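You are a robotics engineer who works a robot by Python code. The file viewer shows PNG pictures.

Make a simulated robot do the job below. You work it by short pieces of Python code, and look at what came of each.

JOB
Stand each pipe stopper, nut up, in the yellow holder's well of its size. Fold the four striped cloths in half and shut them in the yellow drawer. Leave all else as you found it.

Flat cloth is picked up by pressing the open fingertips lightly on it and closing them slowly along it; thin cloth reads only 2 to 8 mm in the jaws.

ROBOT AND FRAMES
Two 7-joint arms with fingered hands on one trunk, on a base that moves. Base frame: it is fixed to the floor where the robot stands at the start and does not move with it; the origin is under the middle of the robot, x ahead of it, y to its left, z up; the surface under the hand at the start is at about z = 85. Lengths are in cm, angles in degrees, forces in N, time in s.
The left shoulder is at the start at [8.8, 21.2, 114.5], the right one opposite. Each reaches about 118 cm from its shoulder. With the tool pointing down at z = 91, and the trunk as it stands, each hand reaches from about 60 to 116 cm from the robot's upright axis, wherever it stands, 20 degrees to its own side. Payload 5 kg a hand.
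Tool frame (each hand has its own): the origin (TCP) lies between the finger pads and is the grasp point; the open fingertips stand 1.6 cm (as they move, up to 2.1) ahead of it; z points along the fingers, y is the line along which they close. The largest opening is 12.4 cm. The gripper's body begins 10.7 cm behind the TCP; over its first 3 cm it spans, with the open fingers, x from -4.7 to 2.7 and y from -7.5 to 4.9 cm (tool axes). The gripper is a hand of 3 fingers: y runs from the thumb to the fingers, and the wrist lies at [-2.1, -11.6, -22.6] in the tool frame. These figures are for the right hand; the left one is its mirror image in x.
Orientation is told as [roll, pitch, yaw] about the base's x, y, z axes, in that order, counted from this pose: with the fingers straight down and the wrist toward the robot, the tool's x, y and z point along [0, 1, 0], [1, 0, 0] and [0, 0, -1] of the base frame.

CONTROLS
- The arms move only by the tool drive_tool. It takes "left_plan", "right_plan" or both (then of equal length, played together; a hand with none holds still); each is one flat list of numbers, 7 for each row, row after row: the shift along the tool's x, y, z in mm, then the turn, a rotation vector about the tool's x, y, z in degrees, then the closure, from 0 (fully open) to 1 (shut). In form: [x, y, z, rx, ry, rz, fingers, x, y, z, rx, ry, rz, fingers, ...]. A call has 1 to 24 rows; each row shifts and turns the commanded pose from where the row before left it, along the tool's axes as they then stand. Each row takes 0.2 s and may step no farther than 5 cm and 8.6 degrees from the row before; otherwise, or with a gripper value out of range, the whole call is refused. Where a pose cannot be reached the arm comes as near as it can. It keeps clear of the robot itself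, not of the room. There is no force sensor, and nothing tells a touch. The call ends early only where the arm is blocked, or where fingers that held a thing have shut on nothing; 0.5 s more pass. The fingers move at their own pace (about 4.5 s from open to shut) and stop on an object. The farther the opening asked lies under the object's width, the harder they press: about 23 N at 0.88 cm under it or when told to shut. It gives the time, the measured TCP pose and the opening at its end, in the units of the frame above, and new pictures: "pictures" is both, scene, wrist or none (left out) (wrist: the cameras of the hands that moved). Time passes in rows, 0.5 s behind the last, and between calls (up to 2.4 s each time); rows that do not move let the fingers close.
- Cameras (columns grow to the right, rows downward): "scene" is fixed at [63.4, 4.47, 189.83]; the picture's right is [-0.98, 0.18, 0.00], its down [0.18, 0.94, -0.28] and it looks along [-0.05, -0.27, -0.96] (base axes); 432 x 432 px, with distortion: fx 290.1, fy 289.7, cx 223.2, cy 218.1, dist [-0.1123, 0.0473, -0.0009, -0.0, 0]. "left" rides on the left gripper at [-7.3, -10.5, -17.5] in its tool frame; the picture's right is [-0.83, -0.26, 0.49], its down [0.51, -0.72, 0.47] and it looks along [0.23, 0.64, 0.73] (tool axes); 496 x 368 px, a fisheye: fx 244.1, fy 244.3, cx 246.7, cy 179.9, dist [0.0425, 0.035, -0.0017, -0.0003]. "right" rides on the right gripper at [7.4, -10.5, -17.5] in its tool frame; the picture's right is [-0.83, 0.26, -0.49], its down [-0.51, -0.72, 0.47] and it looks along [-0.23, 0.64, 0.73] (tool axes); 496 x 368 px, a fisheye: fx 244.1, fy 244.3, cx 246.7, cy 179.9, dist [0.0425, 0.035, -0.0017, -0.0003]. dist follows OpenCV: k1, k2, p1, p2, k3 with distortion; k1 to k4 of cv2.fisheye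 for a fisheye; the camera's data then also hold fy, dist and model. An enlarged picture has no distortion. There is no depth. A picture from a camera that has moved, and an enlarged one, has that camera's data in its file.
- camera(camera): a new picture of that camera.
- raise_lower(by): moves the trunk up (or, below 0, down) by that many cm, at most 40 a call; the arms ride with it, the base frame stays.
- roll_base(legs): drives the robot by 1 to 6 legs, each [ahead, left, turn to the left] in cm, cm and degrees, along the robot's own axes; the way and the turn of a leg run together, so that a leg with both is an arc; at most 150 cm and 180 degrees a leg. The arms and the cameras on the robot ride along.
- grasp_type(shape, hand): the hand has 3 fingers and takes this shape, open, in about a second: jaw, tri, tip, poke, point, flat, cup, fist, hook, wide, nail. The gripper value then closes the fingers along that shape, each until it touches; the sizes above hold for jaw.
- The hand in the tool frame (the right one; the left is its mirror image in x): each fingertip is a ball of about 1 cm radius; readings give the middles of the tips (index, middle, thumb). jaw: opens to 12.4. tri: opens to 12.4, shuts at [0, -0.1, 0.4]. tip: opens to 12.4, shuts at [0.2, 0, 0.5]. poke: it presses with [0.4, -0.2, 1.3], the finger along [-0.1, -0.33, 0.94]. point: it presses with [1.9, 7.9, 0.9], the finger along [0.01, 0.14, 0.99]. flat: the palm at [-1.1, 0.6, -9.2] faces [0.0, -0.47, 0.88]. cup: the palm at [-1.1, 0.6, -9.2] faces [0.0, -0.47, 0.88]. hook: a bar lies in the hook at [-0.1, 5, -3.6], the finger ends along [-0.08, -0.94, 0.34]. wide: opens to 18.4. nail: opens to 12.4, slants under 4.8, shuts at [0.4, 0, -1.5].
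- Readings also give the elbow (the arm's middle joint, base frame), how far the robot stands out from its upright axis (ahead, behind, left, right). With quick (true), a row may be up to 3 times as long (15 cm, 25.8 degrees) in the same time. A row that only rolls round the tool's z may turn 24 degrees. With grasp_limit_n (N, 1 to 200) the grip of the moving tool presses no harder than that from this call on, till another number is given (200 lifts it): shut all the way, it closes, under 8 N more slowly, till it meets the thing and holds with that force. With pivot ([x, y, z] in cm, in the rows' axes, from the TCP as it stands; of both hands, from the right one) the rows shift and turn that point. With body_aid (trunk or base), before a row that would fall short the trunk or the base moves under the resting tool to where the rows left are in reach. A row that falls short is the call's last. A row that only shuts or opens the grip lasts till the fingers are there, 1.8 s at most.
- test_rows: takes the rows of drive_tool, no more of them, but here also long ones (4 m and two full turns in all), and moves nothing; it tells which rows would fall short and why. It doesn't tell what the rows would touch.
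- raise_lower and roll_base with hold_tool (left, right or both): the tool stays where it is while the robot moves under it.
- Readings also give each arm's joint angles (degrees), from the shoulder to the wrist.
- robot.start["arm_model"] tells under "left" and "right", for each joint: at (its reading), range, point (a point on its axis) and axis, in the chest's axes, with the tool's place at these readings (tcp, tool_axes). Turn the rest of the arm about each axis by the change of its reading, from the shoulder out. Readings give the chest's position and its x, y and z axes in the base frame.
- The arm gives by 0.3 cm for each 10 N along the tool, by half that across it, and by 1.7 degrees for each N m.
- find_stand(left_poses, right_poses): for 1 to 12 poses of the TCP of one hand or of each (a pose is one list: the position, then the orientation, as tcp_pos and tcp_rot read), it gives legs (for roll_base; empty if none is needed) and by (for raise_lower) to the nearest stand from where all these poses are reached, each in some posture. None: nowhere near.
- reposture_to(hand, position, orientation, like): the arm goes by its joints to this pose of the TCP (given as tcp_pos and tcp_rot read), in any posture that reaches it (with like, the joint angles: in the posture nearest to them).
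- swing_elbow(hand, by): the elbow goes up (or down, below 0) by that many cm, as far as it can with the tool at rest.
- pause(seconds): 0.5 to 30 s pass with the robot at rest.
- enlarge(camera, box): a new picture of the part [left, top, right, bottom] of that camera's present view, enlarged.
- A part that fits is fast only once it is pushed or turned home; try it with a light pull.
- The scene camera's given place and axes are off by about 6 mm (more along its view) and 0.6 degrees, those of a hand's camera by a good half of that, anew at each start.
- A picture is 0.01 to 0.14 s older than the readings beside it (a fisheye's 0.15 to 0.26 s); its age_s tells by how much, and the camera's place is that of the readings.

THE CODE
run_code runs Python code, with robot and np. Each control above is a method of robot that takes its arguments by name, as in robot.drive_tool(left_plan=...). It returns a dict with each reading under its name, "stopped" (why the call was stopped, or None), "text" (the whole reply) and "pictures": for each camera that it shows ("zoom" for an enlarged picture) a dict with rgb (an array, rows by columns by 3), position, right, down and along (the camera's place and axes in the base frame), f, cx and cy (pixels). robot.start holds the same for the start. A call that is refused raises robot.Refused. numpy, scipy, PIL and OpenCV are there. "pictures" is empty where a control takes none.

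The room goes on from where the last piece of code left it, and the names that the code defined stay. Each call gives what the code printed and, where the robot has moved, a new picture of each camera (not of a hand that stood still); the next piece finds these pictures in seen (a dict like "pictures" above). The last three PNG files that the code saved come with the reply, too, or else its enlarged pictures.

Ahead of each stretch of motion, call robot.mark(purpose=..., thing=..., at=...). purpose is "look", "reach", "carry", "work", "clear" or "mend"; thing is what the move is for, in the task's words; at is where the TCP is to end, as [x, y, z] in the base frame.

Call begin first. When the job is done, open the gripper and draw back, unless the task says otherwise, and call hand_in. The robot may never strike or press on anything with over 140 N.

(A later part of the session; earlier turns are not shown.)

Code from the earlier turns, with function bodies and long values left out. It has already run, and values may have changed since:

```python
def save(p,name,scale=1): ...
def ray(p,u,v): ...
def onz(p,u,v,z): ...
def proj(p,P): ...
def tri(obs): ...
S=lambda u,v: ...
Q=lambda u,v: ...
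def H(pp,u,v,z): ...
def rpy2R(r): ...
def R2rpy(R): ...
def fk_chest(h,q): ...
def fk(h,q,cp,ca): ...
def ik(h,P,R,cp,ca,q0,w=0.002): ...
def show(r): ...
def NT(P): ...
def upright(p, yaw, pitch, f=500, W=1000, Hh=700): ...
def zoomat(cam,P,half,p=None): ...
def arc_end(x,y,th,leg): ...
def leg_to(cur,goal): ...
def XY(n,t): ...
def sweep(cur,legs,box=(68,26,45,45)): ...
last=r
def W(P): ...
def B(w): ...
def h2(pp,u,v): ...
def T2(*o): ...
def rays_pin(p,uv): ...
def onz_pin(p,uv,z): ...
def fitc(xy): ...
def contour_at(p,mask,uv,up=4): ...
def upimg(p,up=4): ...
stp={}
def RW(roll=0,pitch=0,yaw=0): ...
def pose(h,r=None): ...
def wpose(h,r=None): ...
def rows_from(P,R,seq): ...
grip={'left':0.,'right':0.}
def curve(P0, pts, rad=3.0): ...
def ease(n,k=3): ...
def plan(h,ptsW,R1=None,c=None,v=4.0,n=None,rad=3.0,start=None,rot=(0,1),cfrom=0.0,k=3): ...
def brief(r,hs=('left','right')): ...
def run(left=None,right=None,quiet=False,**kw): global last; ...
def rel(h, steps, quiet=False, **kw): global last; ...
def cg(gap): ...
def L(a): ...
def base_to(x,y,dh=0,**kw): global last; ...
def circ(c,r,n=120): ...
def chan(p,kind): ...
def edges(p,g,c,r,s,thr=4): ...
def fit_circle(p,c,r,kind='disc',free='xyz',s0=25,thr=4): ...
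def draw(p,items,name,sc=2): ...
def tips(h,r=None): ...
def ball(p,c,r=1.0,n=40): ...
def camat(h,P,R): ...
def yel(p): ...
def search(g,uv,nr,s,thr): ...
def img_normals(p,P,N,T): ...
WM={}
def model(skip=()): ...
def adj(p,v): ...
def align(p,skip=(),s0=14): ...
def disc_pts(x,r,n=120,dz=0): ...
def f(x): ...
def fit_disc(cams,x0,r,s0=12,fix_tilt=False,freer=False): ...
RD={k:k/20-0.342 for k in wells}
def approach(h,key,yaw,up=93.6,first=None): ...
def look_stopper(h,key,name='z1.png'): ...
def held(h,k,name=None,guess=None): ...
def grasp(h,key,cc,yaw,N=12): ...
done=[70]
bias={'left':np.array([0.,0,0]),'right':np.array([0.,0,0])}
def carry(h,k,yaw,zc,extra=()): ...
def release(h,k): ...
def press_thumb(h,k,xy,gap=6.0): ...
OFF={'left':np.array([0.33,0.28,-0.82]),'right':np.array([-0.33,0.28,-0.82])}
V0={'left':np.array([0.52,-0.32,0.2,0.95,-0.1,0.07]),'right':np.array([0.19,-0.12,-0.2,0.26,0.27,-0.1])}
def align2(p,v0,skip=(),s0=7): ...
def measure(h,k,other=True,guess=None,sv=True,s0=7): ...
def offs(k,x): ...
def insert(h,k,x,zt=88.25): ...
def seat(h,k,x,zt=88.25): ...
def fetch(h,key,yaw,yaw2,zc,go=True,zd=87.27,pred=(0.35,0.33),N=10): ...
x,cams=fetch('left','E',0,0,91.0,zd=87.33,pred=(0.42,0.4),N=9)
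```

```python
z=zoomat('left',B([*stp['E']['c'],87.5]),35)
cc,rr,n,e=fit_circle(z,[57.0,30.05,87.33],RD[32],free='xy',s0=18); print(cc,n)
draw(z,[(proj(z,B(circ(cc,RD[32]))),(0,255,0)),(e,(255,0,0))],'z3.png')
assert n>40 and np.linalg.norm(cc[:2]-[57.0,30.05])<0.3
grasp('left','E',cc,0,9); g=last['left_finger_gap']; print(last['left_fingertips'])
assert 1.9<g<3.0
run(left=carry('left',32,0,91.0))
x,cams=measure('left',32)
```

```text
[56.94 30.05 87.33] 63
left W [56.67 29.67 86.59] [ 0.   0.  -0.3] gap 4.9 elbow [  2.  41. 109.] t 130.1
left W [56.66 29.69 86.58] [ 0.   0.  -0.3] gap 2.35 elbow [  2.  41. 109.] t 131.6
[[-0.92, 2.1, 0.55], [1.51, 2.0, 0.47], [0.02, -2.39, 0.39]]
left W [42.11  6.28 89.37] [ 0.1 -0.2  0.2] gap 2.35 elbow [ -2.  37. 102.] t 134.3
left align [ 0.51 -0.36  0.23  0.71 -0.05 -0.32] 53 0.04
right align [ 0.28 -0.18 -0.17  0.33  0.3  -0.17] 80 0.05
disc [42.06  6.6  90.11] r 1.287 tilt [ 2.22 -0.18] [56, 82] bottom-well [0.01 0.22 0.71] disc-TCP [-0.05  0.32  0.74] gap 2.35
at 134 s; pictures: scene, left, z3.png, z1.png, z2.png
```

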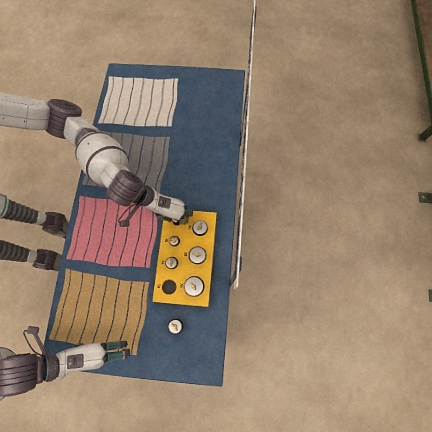

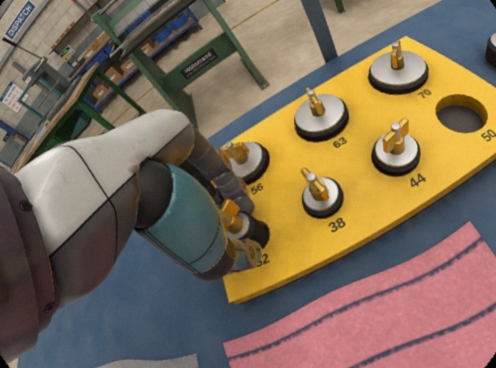

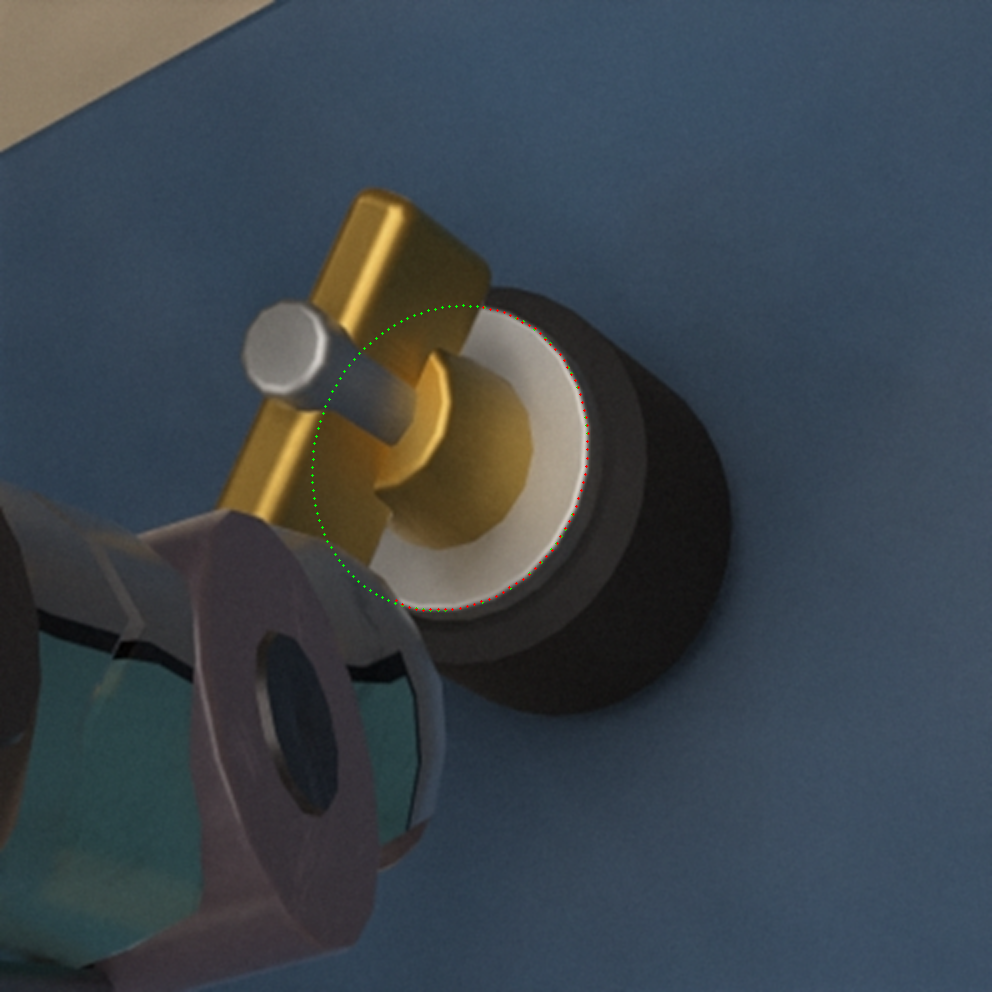

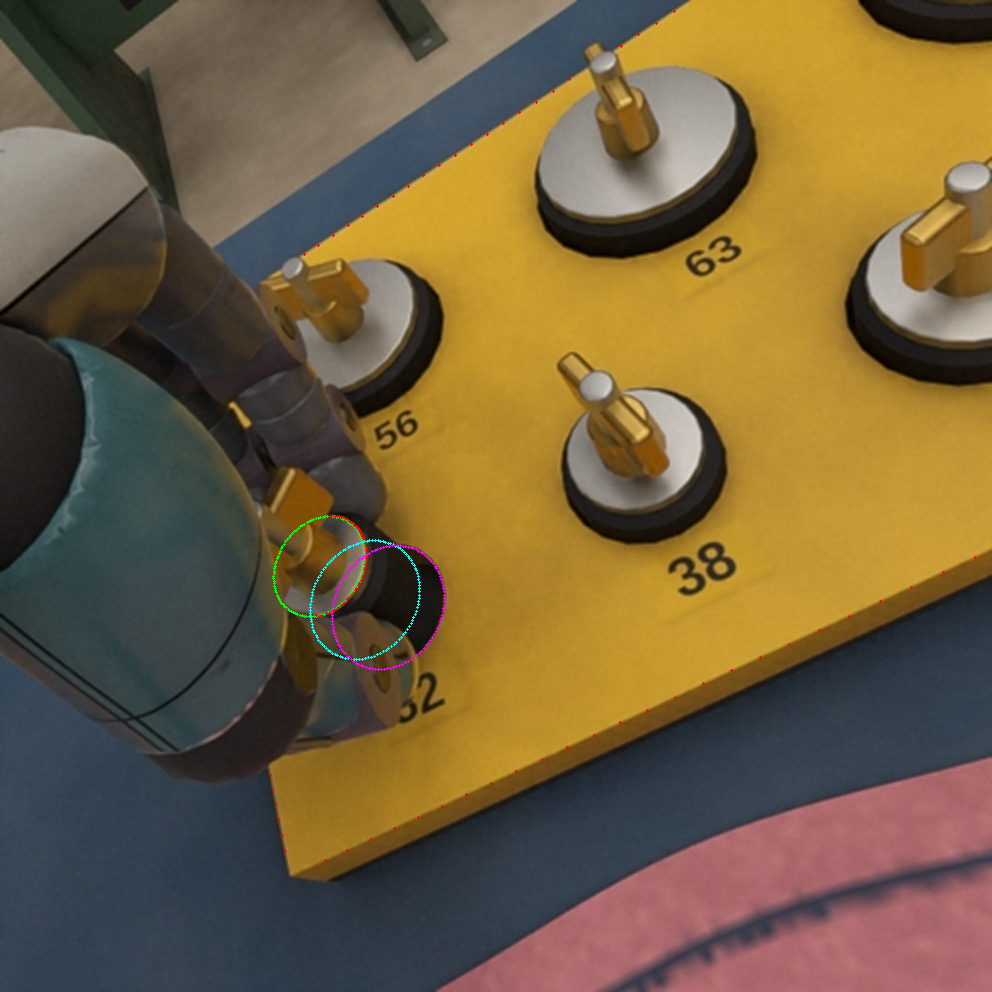

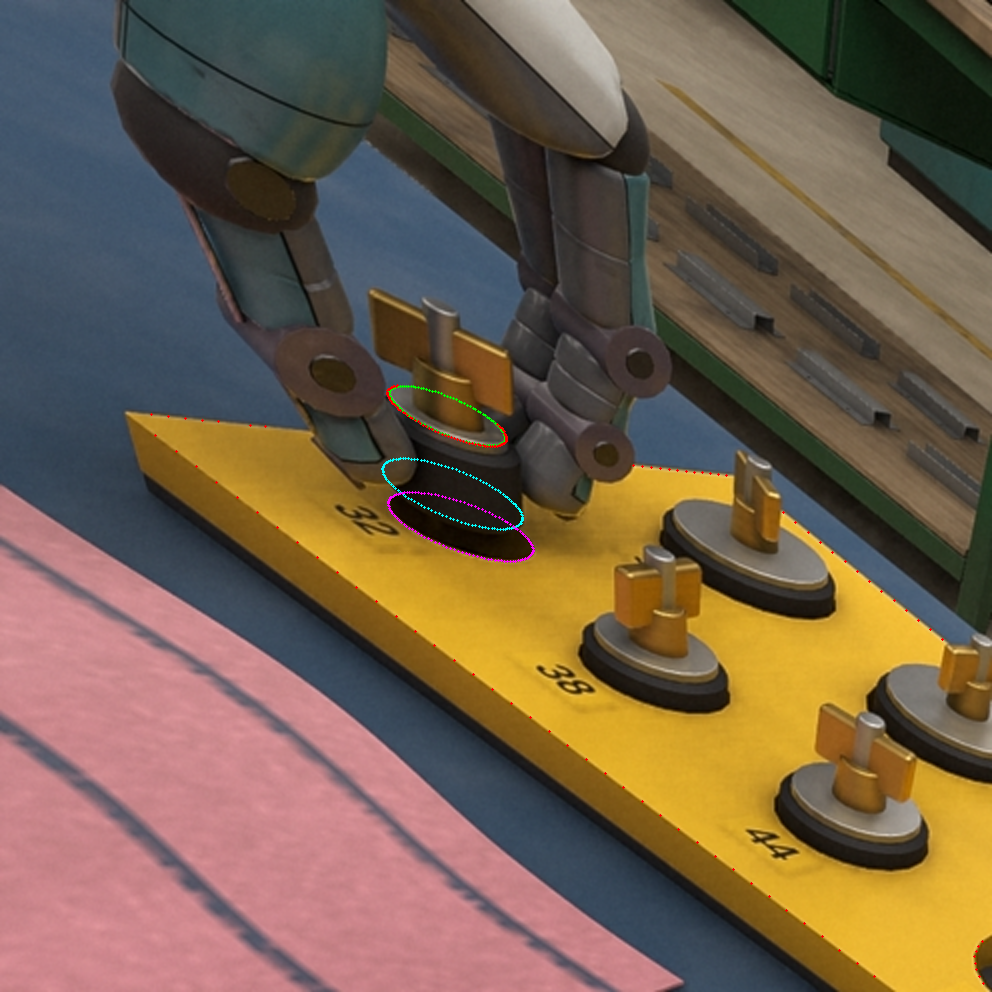

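```python
seat('left',32,x)
```

```text
left W [42.15  6.12 88.26] [ 0.1 -0.2  0.2] gap 2.35 elbow [ -2.  37. 102.] t 135.6
aim [42.1   6.1  88.25]
left align [ 0.48 -0.28  0.21  0.78 -0.02  0.16] 48 0.07
right align [ 0.26 -0.21 -0.14  0.35  0.28 -0.18] 80 0.06
disc [42.11  6.43 89.03] r 1.284 tilt [ 2.26 -0.15] [58, 84] bottom-well [ 0.06  0.05 -0.37] disc-TCP [-0.04  0.31  0.77] gap 2.35
off [0.05 0.01]
left W [42.14  6.14 88.27] [ 0.1 -0.2  0.2] gap 4.06 elbow [ -2.  37. 102.] t 137.3
left align [ 0.46 -0.31  0.22  0.81 -0.03  0.12] 46 0.07
right align [ 0.26 -0.23 -0.13  0.36  0.3  -0.19] 77 0.06
disc [42.1   6.47 87.99] r 1.287 tilt [ 1.44 -1.51] [72, 94] bottom-well [ 0.11  0.06 -1.41] disc-TCP [-0.03  0.34 -0.28] gap 4.06
at 137 s; pictures: scene, left, z1.png, z2.png
```

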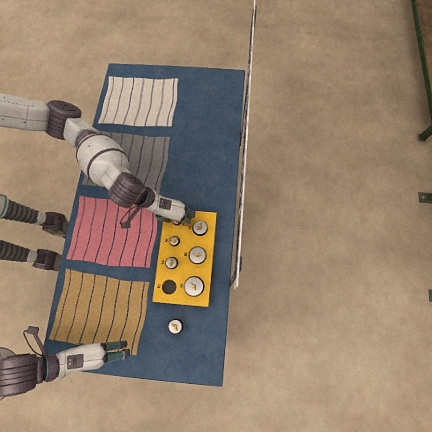

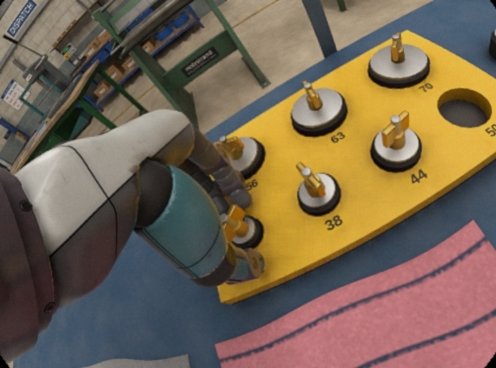

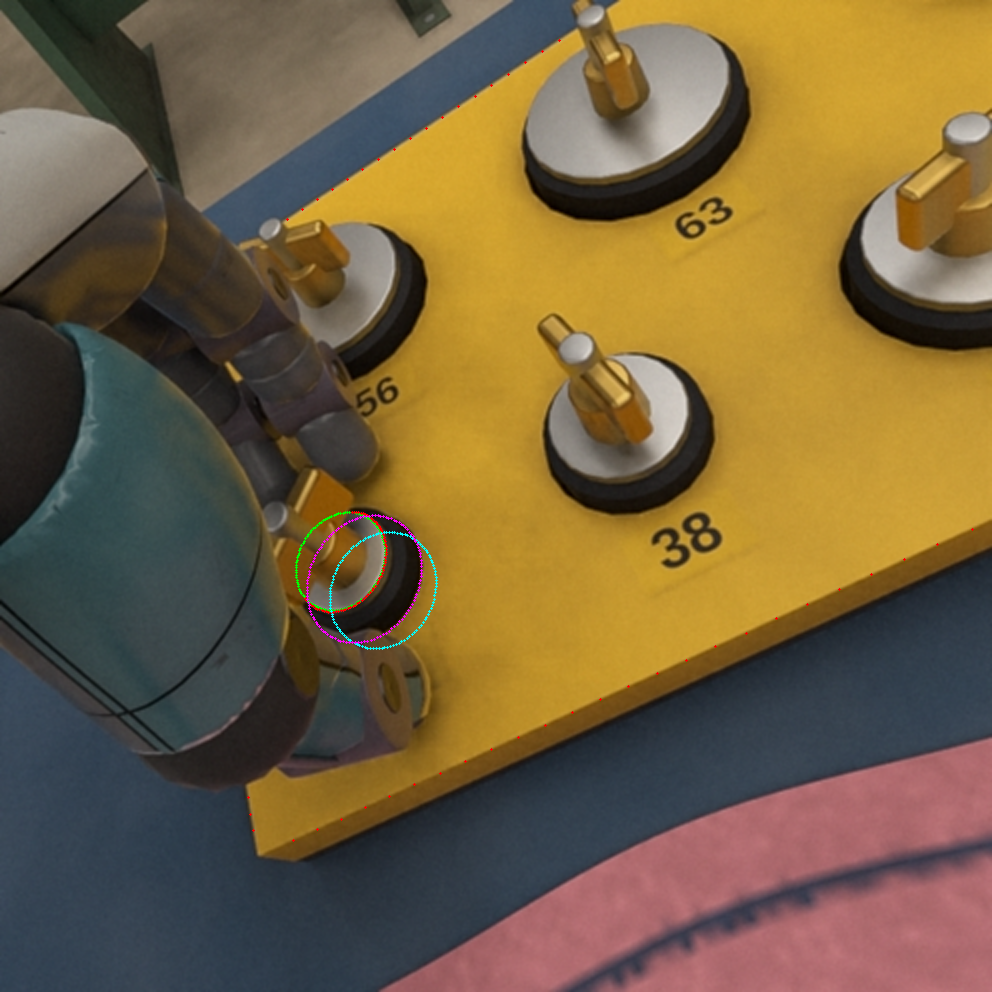

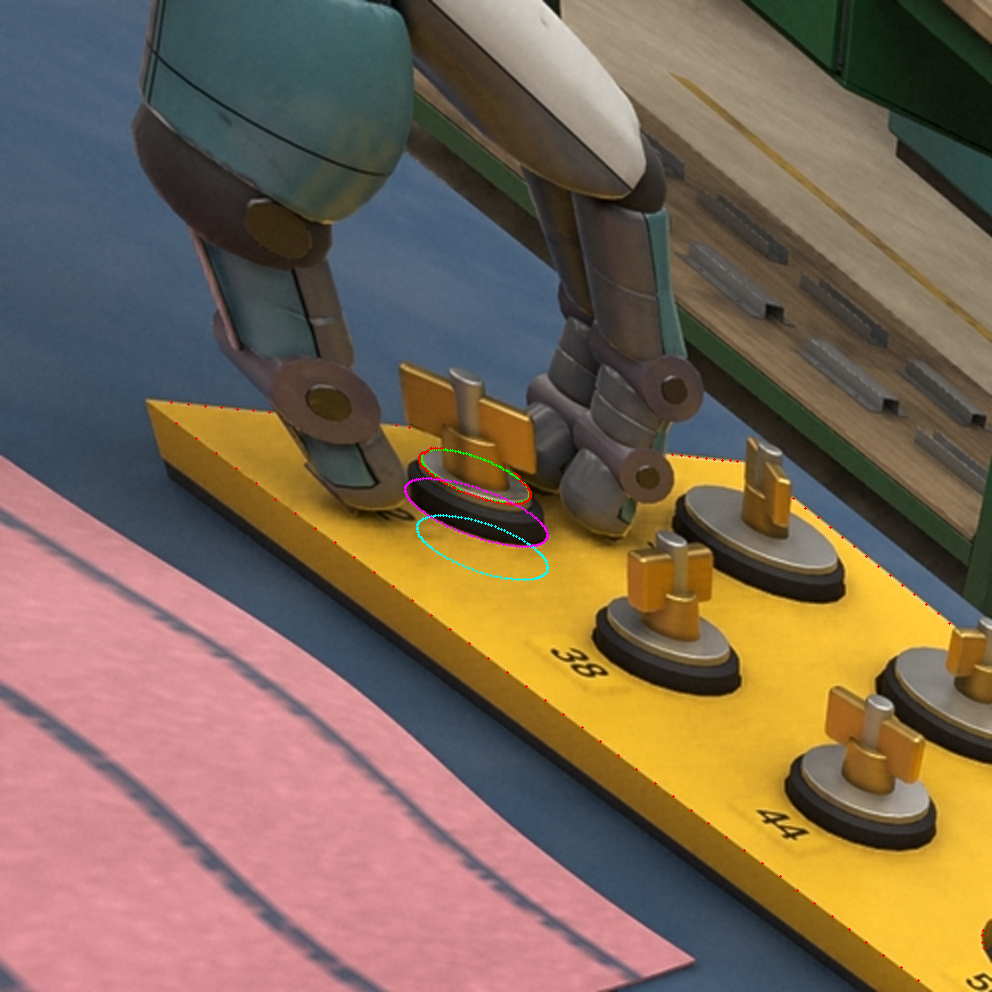

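```python
P=W(pose('left')[0])
sl=plan('left',[[P[0],P[1],94.5],[28,8,96]],RW(0,-10,-10),cg(5.0),v=3,rad=3,rot=(0.3,1),cfrom=0.3)
robot.mark(purpose='reach',thing='pipe stopper 50',at=L(B([*stp['G']['c'],86.5])))
c=stp['G']['c']
sr=plan('right',[[c[0]-3,c[1]-0.5,95],[c[0],c[1]+0.2,93.6]],RW(0,0,6),cg(6.8),v=3,rad=3)
run(left=sl,right=sr)
z=zoomat('right',B([*c,87.5]),42)
cc,rr,n,e=fit_circle(z,[c[0],c[1],87.5],RD[50],s0=40); print(cc,n,c)
draw(z,[(proj(z,B(circ(cc,RD[50]))),(0,255,0)),(e,(255,0,0))],'z1.png')
zt1=zoomat('right',pose('right')[0],75)
draw(zt1,[(ball(zt1,t,0.9),(255,0,0)) for t in tips('right')],'z2.png')
zt2=zoomat('left',B([46,-28,91]),40)
draw(zt2,[(ball(zt2,t,0.9),(255,0,0)) for t in tips('right')],'z3.png')
```

```text
left W [28.03  8.06 95.96] [  0.2  -9.9 -10.2] gap 4.73 elbow [-10.  47. 102.] t 140.3
right W [ 45.77 -30.3   93.56] [ 0.2 -0.4  6.2] gap 6.8 elbow [ -7. -41. 101.] t 140.3
[ 45.84 -30.39  87.49] 110 [ 45.78 -30.46]
at 140 s; pictures: scene, right, left, z1.png, z2.png, z3.png
```

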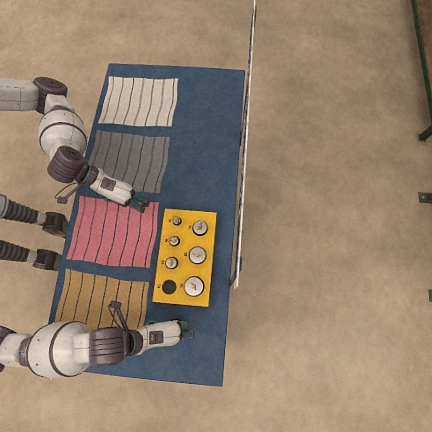

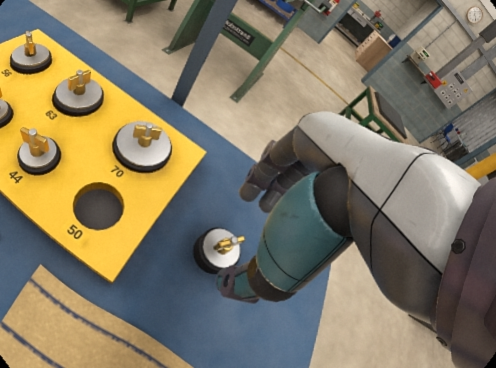

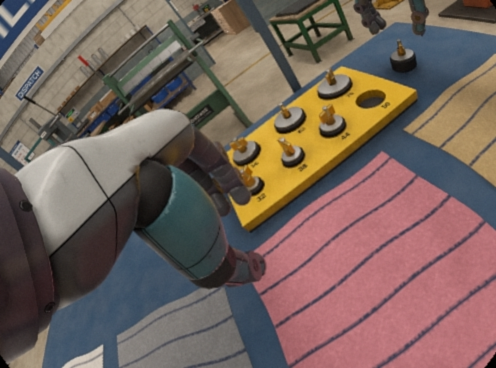

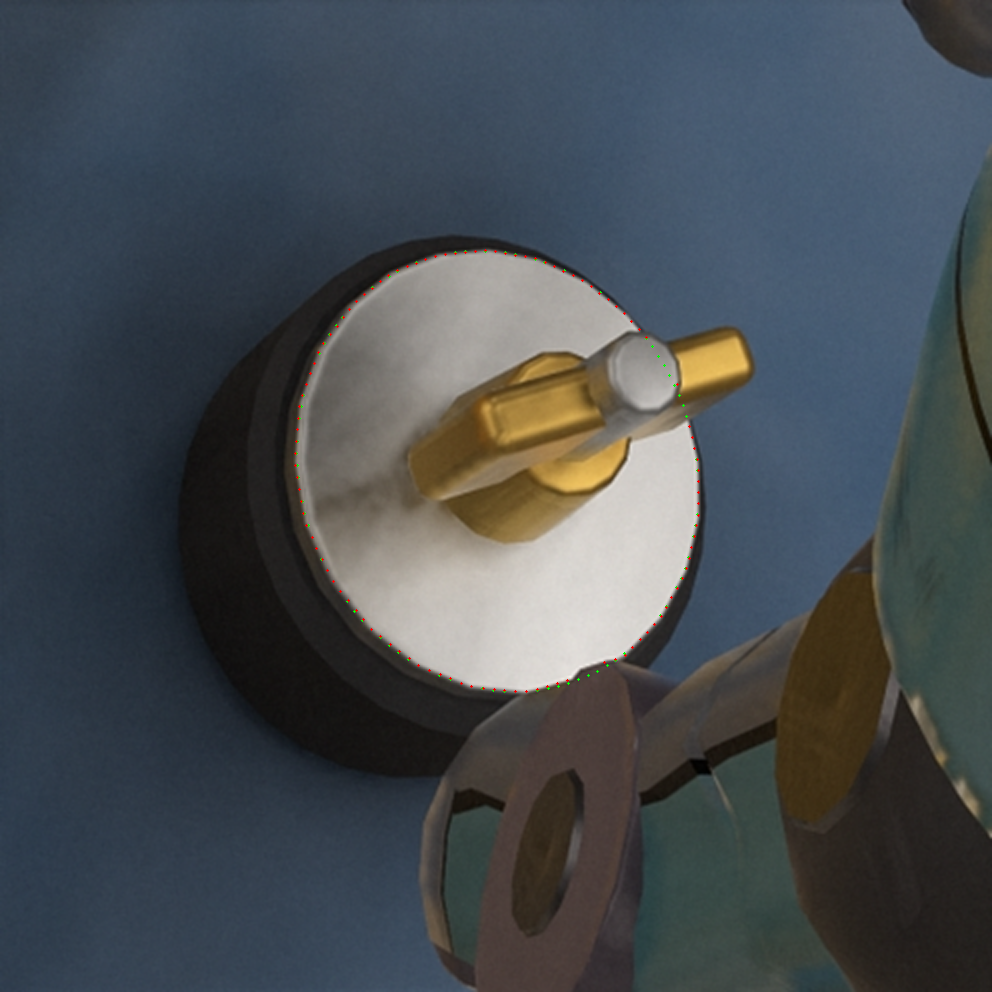

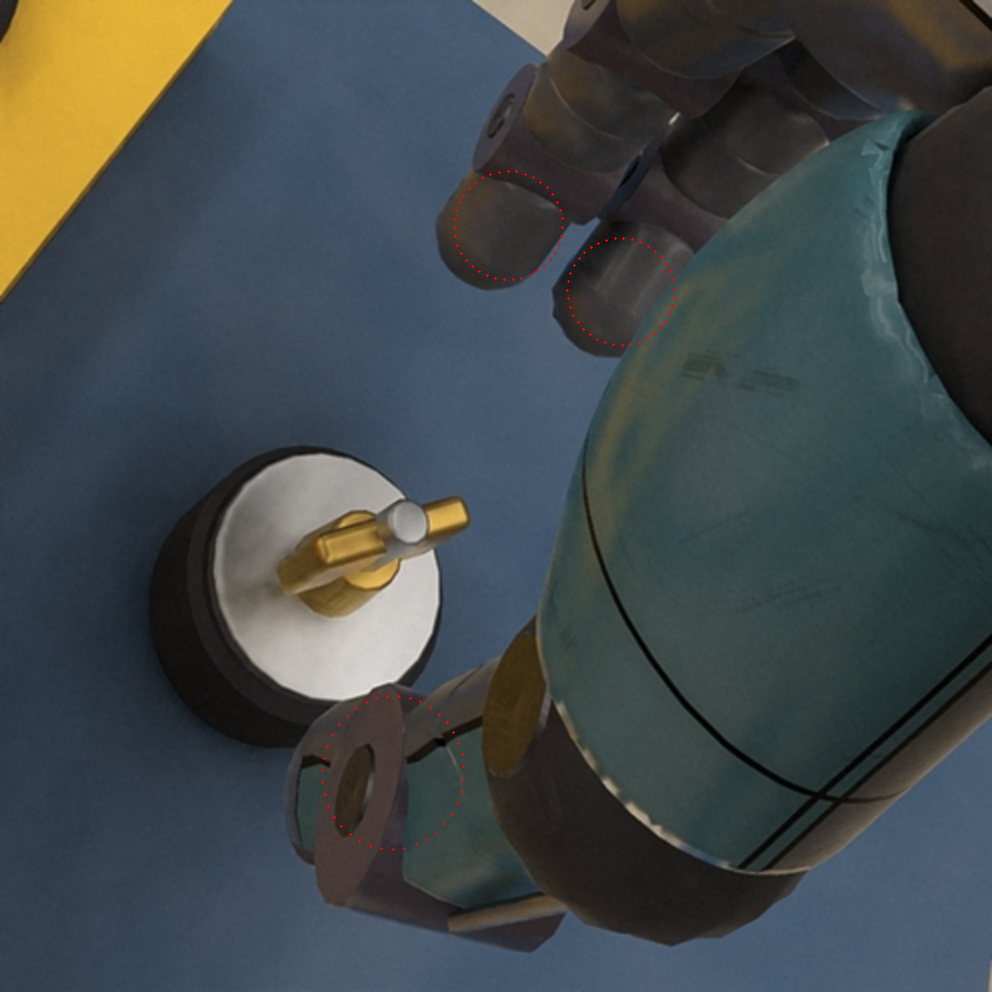

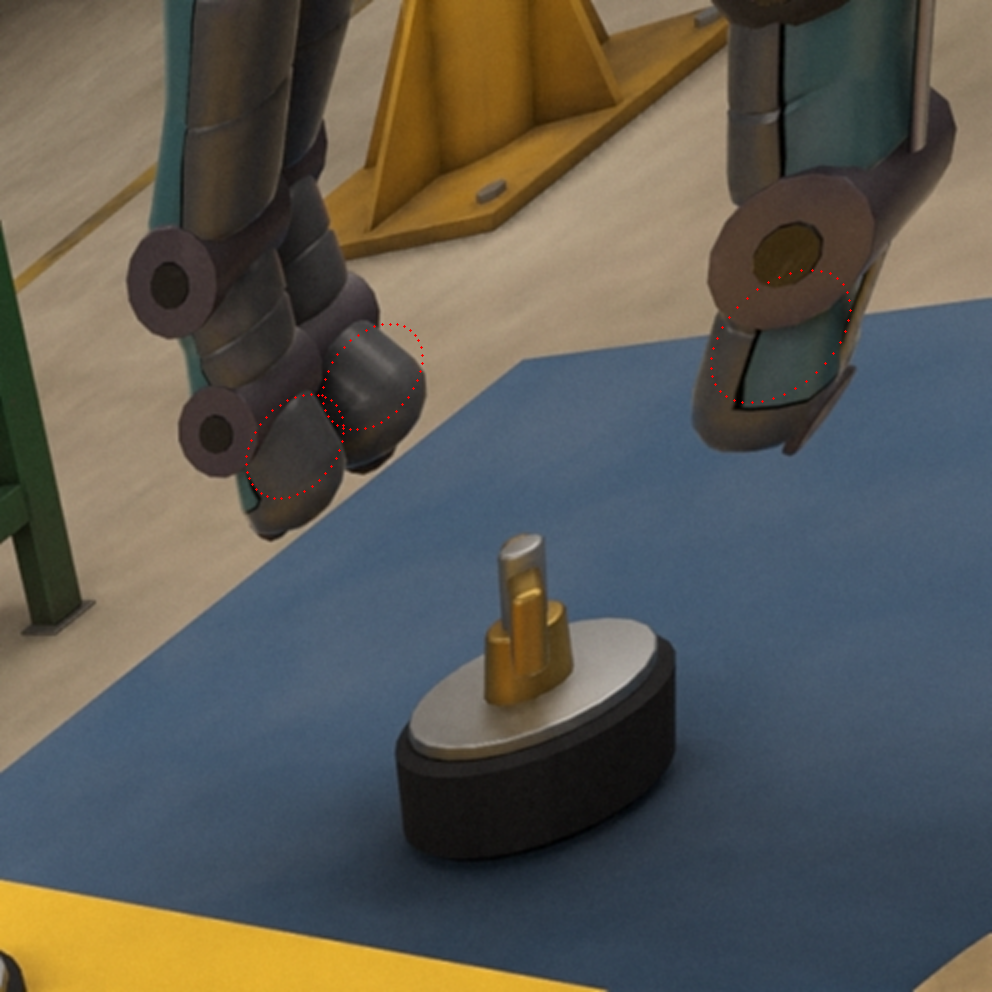

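```python
c2,_,n2,_=fit_circle(zt2,[46.2,-30,87.0],RD[50],free='xy',s0=25); print(c2,n2)
Xd,res=tri([(z,*proj(z,B(cc))[0]),(zt2,*proj(zt2,B(c2))[0])]); print('disc',W(Xd),res)
ti=T2((zt1,494,231),(zt2,295,478)); tm=T2((zt1,610,298),(zt2,378,410)); print(ti,tm); print(W(tips('right')))
print('tip-disc seen',ti[0]-W(Xd),tm[0]-W(Xd)); print('told',W(tips('right'))[:2]-cc)
```

```text
[ 46.05 -30.36  87.  ] 107
disc [ 46.16 -30.53  86.89] [0.04 0.04]
(array([ 50.14, -29.05,  92.47]), array([0.07, 0.07])) (array([ 50.53, -31.53,  92.32]), array([0.11, 0.11]))
[[ 49.95 -29.03  93.12]
 [ 50.25 -31.32  93.1 ]
 [ 41.29 -30.79  93.18]]
tip-disc seen [3.99 1.48 5.58] [ 4.37 -1.    5.43]
told [[ 4.11  1.37  5.63]
 [ 4.41 -0.92  5.6 ]]
at 140 s; pictures: none, as the robot has not moved
```

```python
OFF['right']=np.array([-0.28,0.05,-0.62])
grasp('right','G',cc,6,11); g=last['right_finger_gap']; print(last['right_fingertips'])
assert 3.7<g<4.8
run(right=carry('right',50,6,90.6))
x,cams=measure('right',50,s0=10)
```

```text
right W [ 45.71 -30.16  86.89] [-0.2  0.3  5.7] gap 6.8 elbow [ -8. -40.  99.] t 141.5
right W [ 45.71 -30.13  86.88] [-0.2  0.3  5.7] gap 4.26 elbow [ -8. -40.  99.] t 143.0
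[[0.87, 3.03, 0.51], [-1.65, 3.12, 0.39], [-0.02, -3.21, 0.29]]
right W [ 41.91 -17.24  89.74] [0.2 0.  6.2] gap 4.2 elbow [ -8. -35.  97.] t 144.9
right align [ 0.22  0.01 -0.26  0.21  0.19 -0.09] 39 0.06
left align [ 0.51 -0.51  0.06  0.65  0.06  0.04] 50 0.06
disc [ 41.58 -17.8   90.1 ] r 2.151 tilt [0.78 0.87] [63, 57] bottom-well [-0.48 -0.29  0.7 ] disc-TCP [-0.33 -0.57  0.36] gap 4.2
at 145 s; pictures: scene, right, z1.png, z2.png
```

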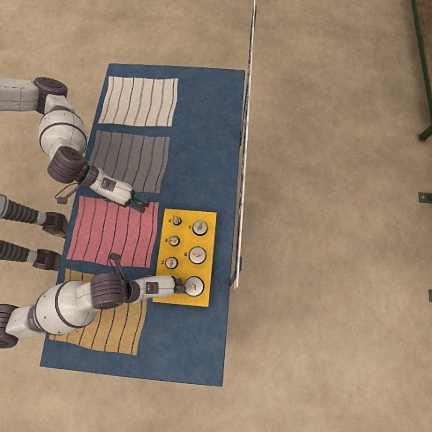

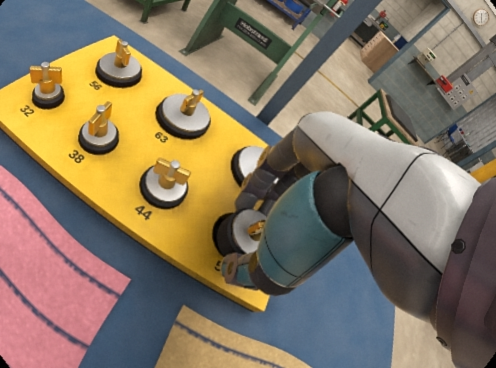

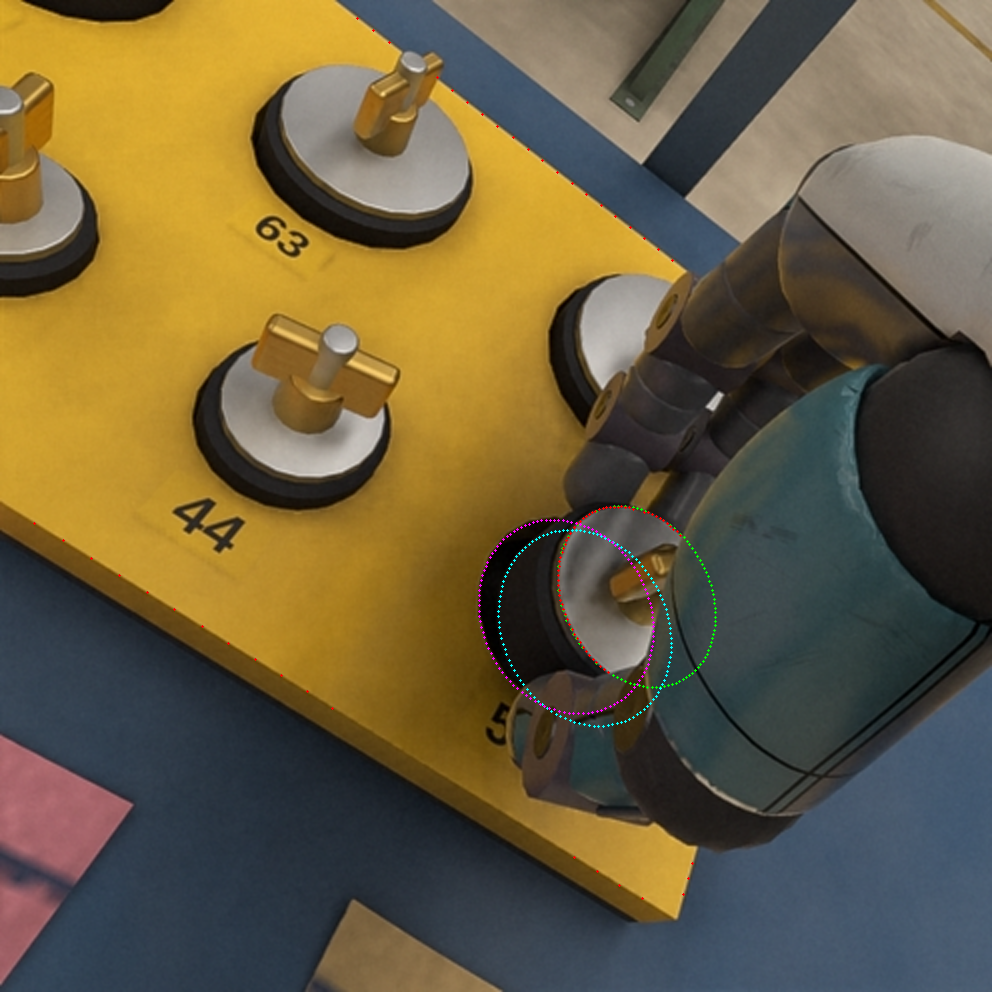

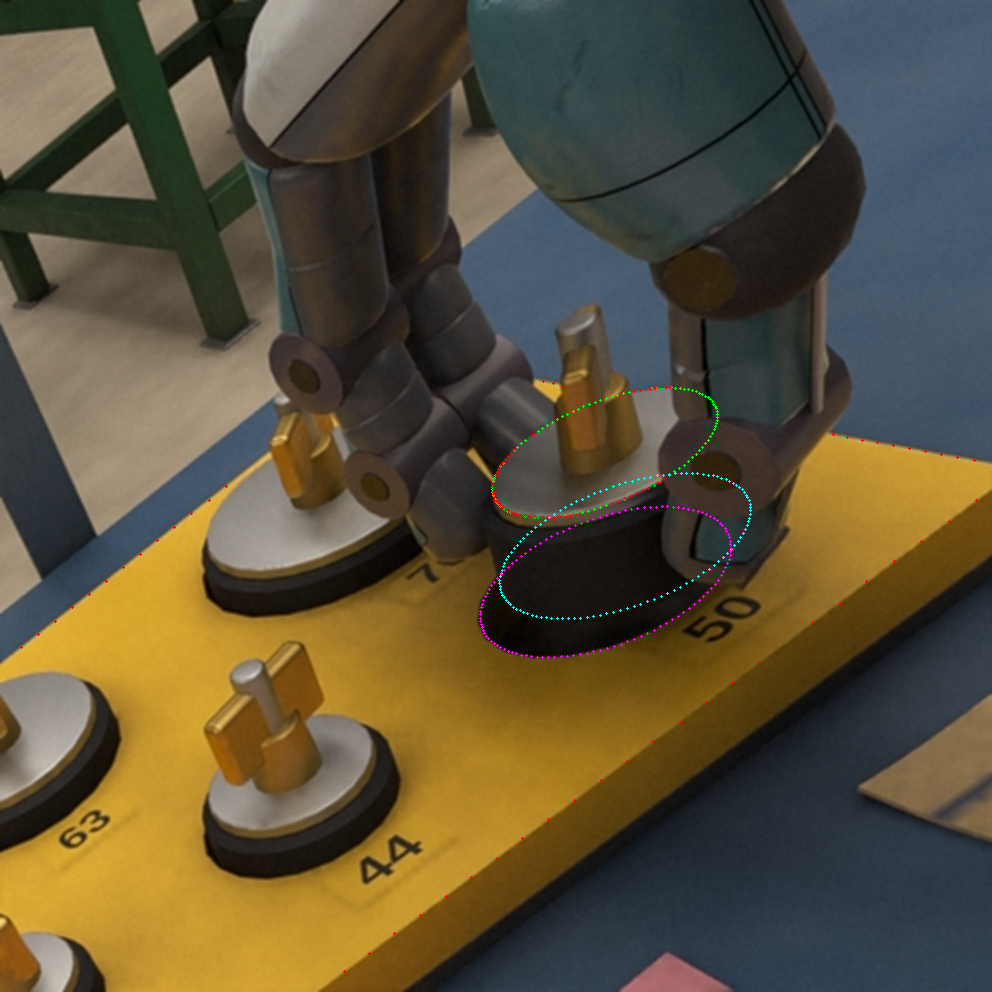

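```python
V0['right']=np.array([0.22,0.0,-0.26,0.21,0.19,-0.09]); V0['left']=np.array([0.51,-0.51,0.06,0.65,0.06,0.04])
insert('right',50,x,88.65)
x,cams=measure('right',50,guess=[*WM[50][0][:2],89.05]); print(offs(50,x))
```

```text
right W [ 42.31 -16.87  88.66] [0.2 0.1 6.2] gap 4.2 elbow [ -8. -35.  97.] t 146.1
aim [ 42.37 -16.93  88.65]
right align [ 0.14  0.09 -0.04  0.21  0.33 -0.08] 41 0.06
left align [ 0.53 -0.49  0.1   0.63  0.05  0.03] 61 0.05
disc [ 42.07 -17.45  89.28] r 2.157 tilt [-0.35  0.97] [65, 54] bottom-well [ 0.01  0.01 -0.12] disc-TCP [-0.23 -0.58  0.62] gap 4.2
[0.03 0.02]
at 146 s; pictures: scene, right, z1.png, z2.png
```

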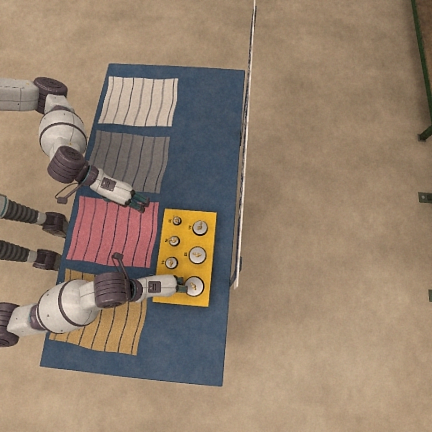

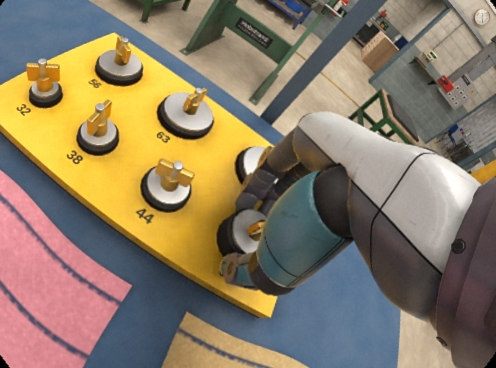

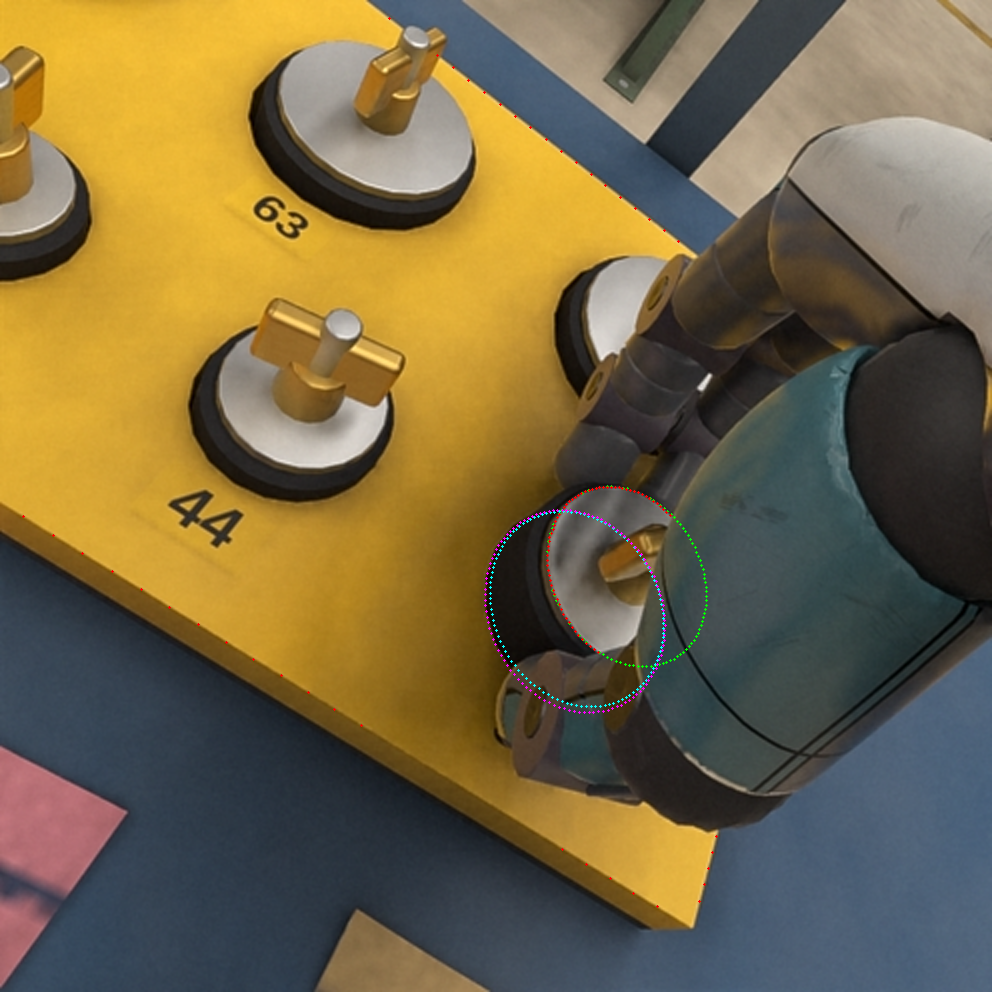

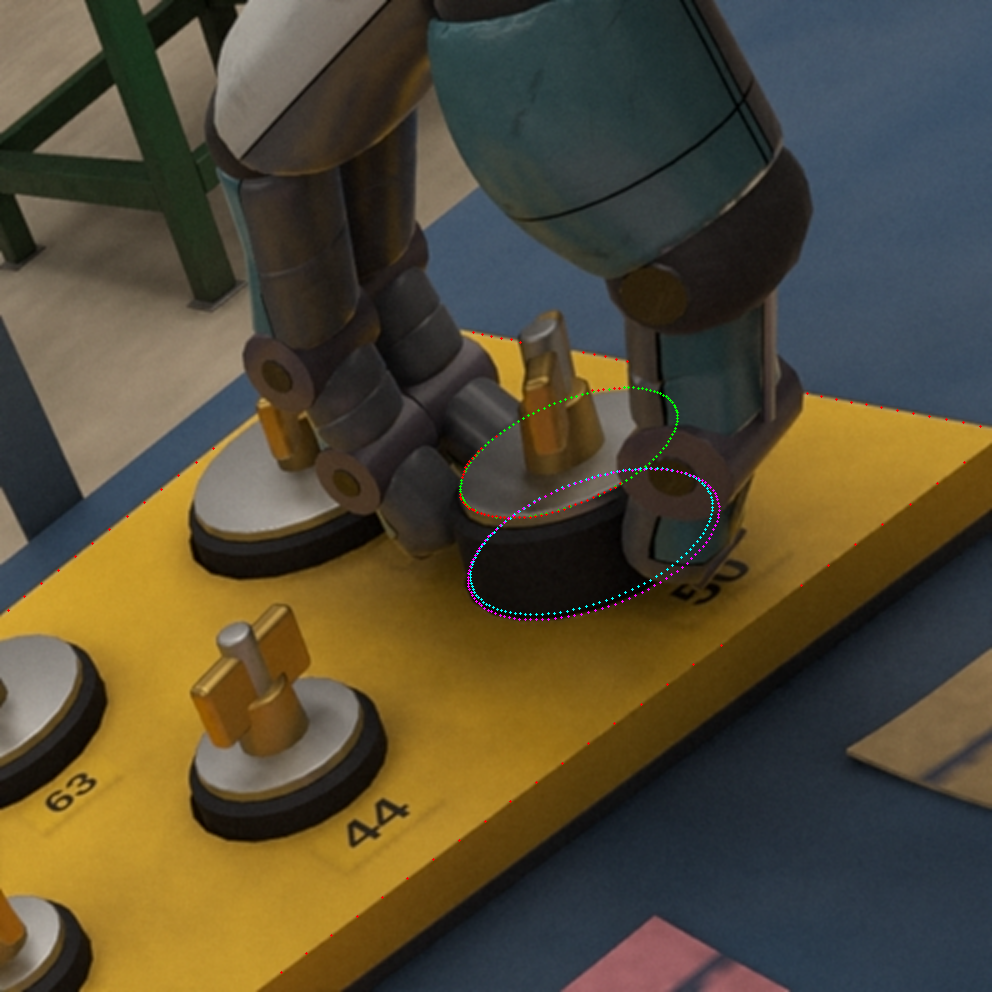

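```python
rel('right',[(0,0,-0.2,grip['right'])],quiet=True)
robot.mark(purpose='clear',thing='pipe stopper 50',at=L(B([42.3,-17,95])))
rel('right',[(0,0,0,cg(5.6))])
x,cams=measure('right',50,guess=[*WM[50][0][:2],87.96])
```

```text
right W [ 42.29 -16.86  88.64] [0.3 0.  6.2] gap 5.74 elbow [ -8. -35.  97.] t 148.3
right align [ 0.12  0.04 -0.22  0.19  0.26 -0.11] 37 0.03
left align [ 0.47 -0.48  0.1   0.6   0.04  0.03] 65 0.05
disc [ 42.17 -17.35  87.97] r 2.165 tilt [-0.76 -0.46] [78, 88] bottom-well [ 0.17  0.1  -1.43] disc-TCP [-0.12 -0.49 -0.67] gap 5.74
at 148 s; pictures: scene, right, z1.png, z2.png
```

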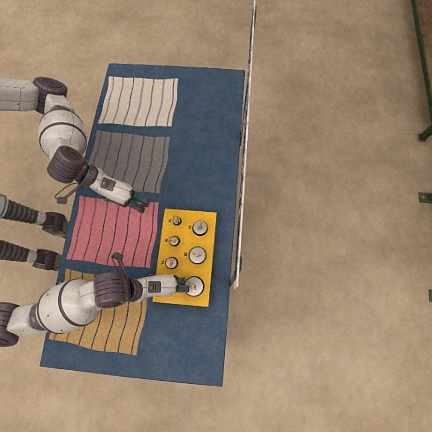

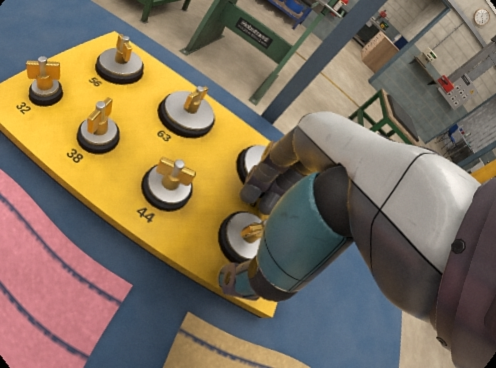

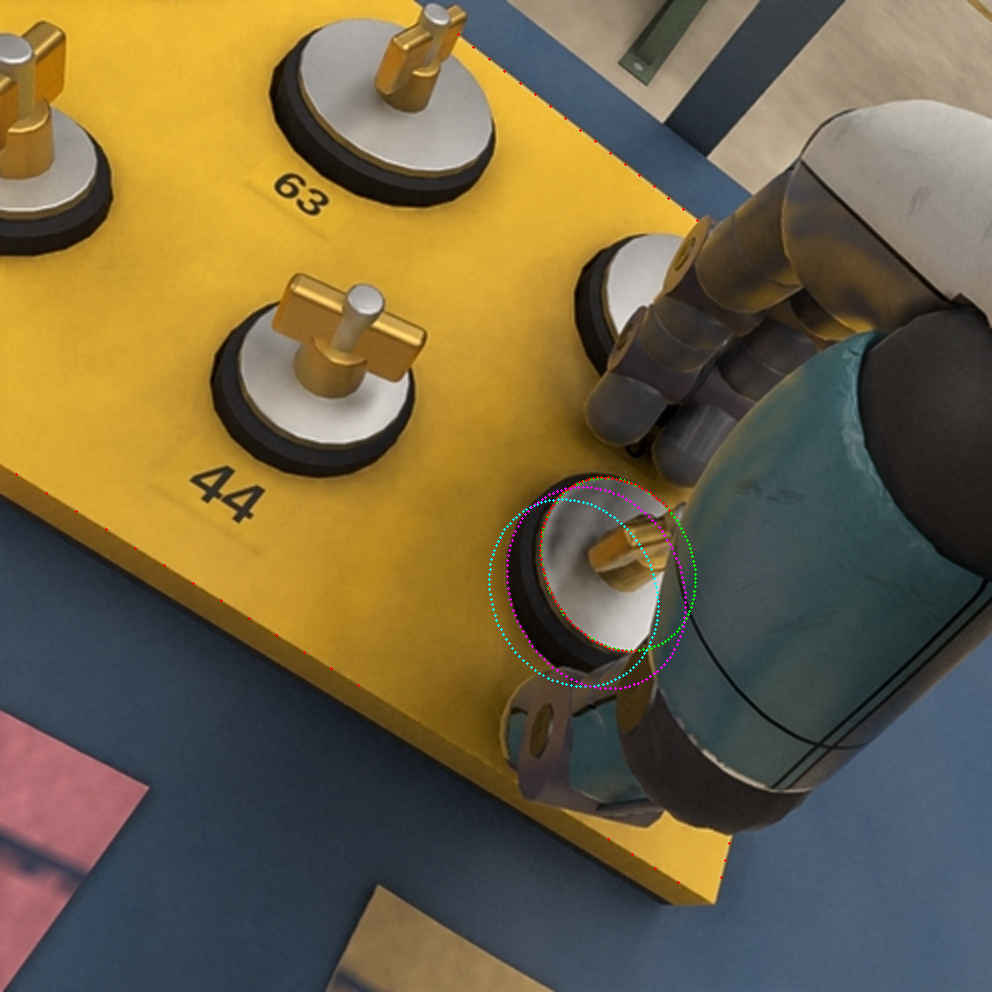

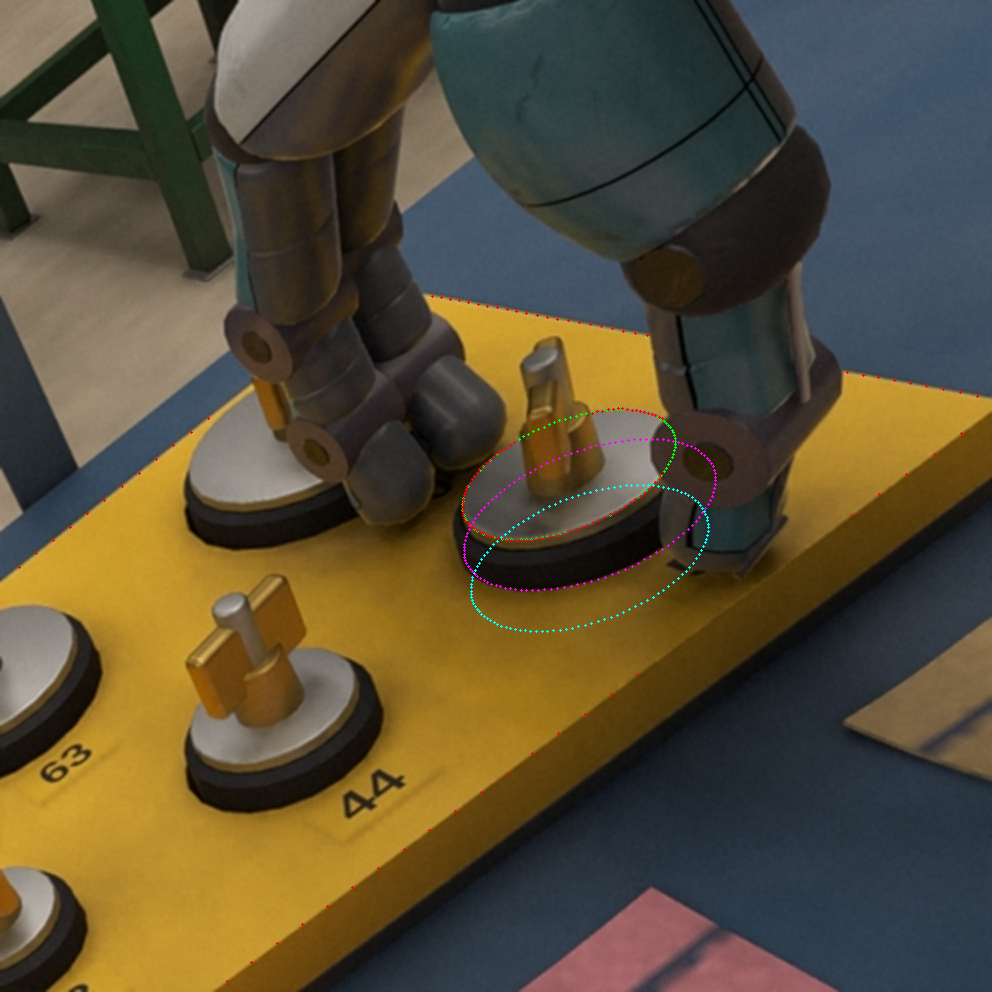

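```python
done.append(50)
P=W(pose('right')[0])
robot.mark(purpose='clear',thing='pipe stopper 50',at=L(B([P[0]-6,P[1]-3,96])))
run(right=plan('right',[[P[0],P[1],95],[P[0]-8,P[1]-4,96.5]],RW(0,-10,0),v=3,rad=2.5,rot=(0.45,1)))
robot.mark(purpose='reach',thing='yellow drawer',at=L(B([-3.6,-17,75.1])))
base_to(-76,10); brief(last)
zq=robot.enlarge(camera='scene',box=[143,205,228,310])['pictures']['zoom']; save(zq,'z1.png',2)
hr=zoomat('right',B([-2,-17,76]),75); save(hr,'z2.png',2)
hl=zoomat('left',B([-2,-17,76]),75); save(hl,'z3.png',2)
```

```text
STOPPED stopped in row 3 (right hand): the held thing left the tool; the commanded pose is now the measured one
right W [ 41.93 -17.07  93.53] [0.2 0.  6.1] gap 5.49 elbow [ -7. -35.  98.] t 149.4
base [-76.31  10.25   0.  ] 165.2 None
left W [-12.72  17.23  95.86] [  0.2  -9.9 -10.6] gap 4.73 elbow [-51.  57. 102.] t 152.6
right W [ 1.08 -7.91 93.51] [0.3 0.  5.8] gap 5.49 elbow [-48. -26.  98.] t 152.6
at 153 s; pictures: scene, right, left, z1.png, z2.png, z3.png
```

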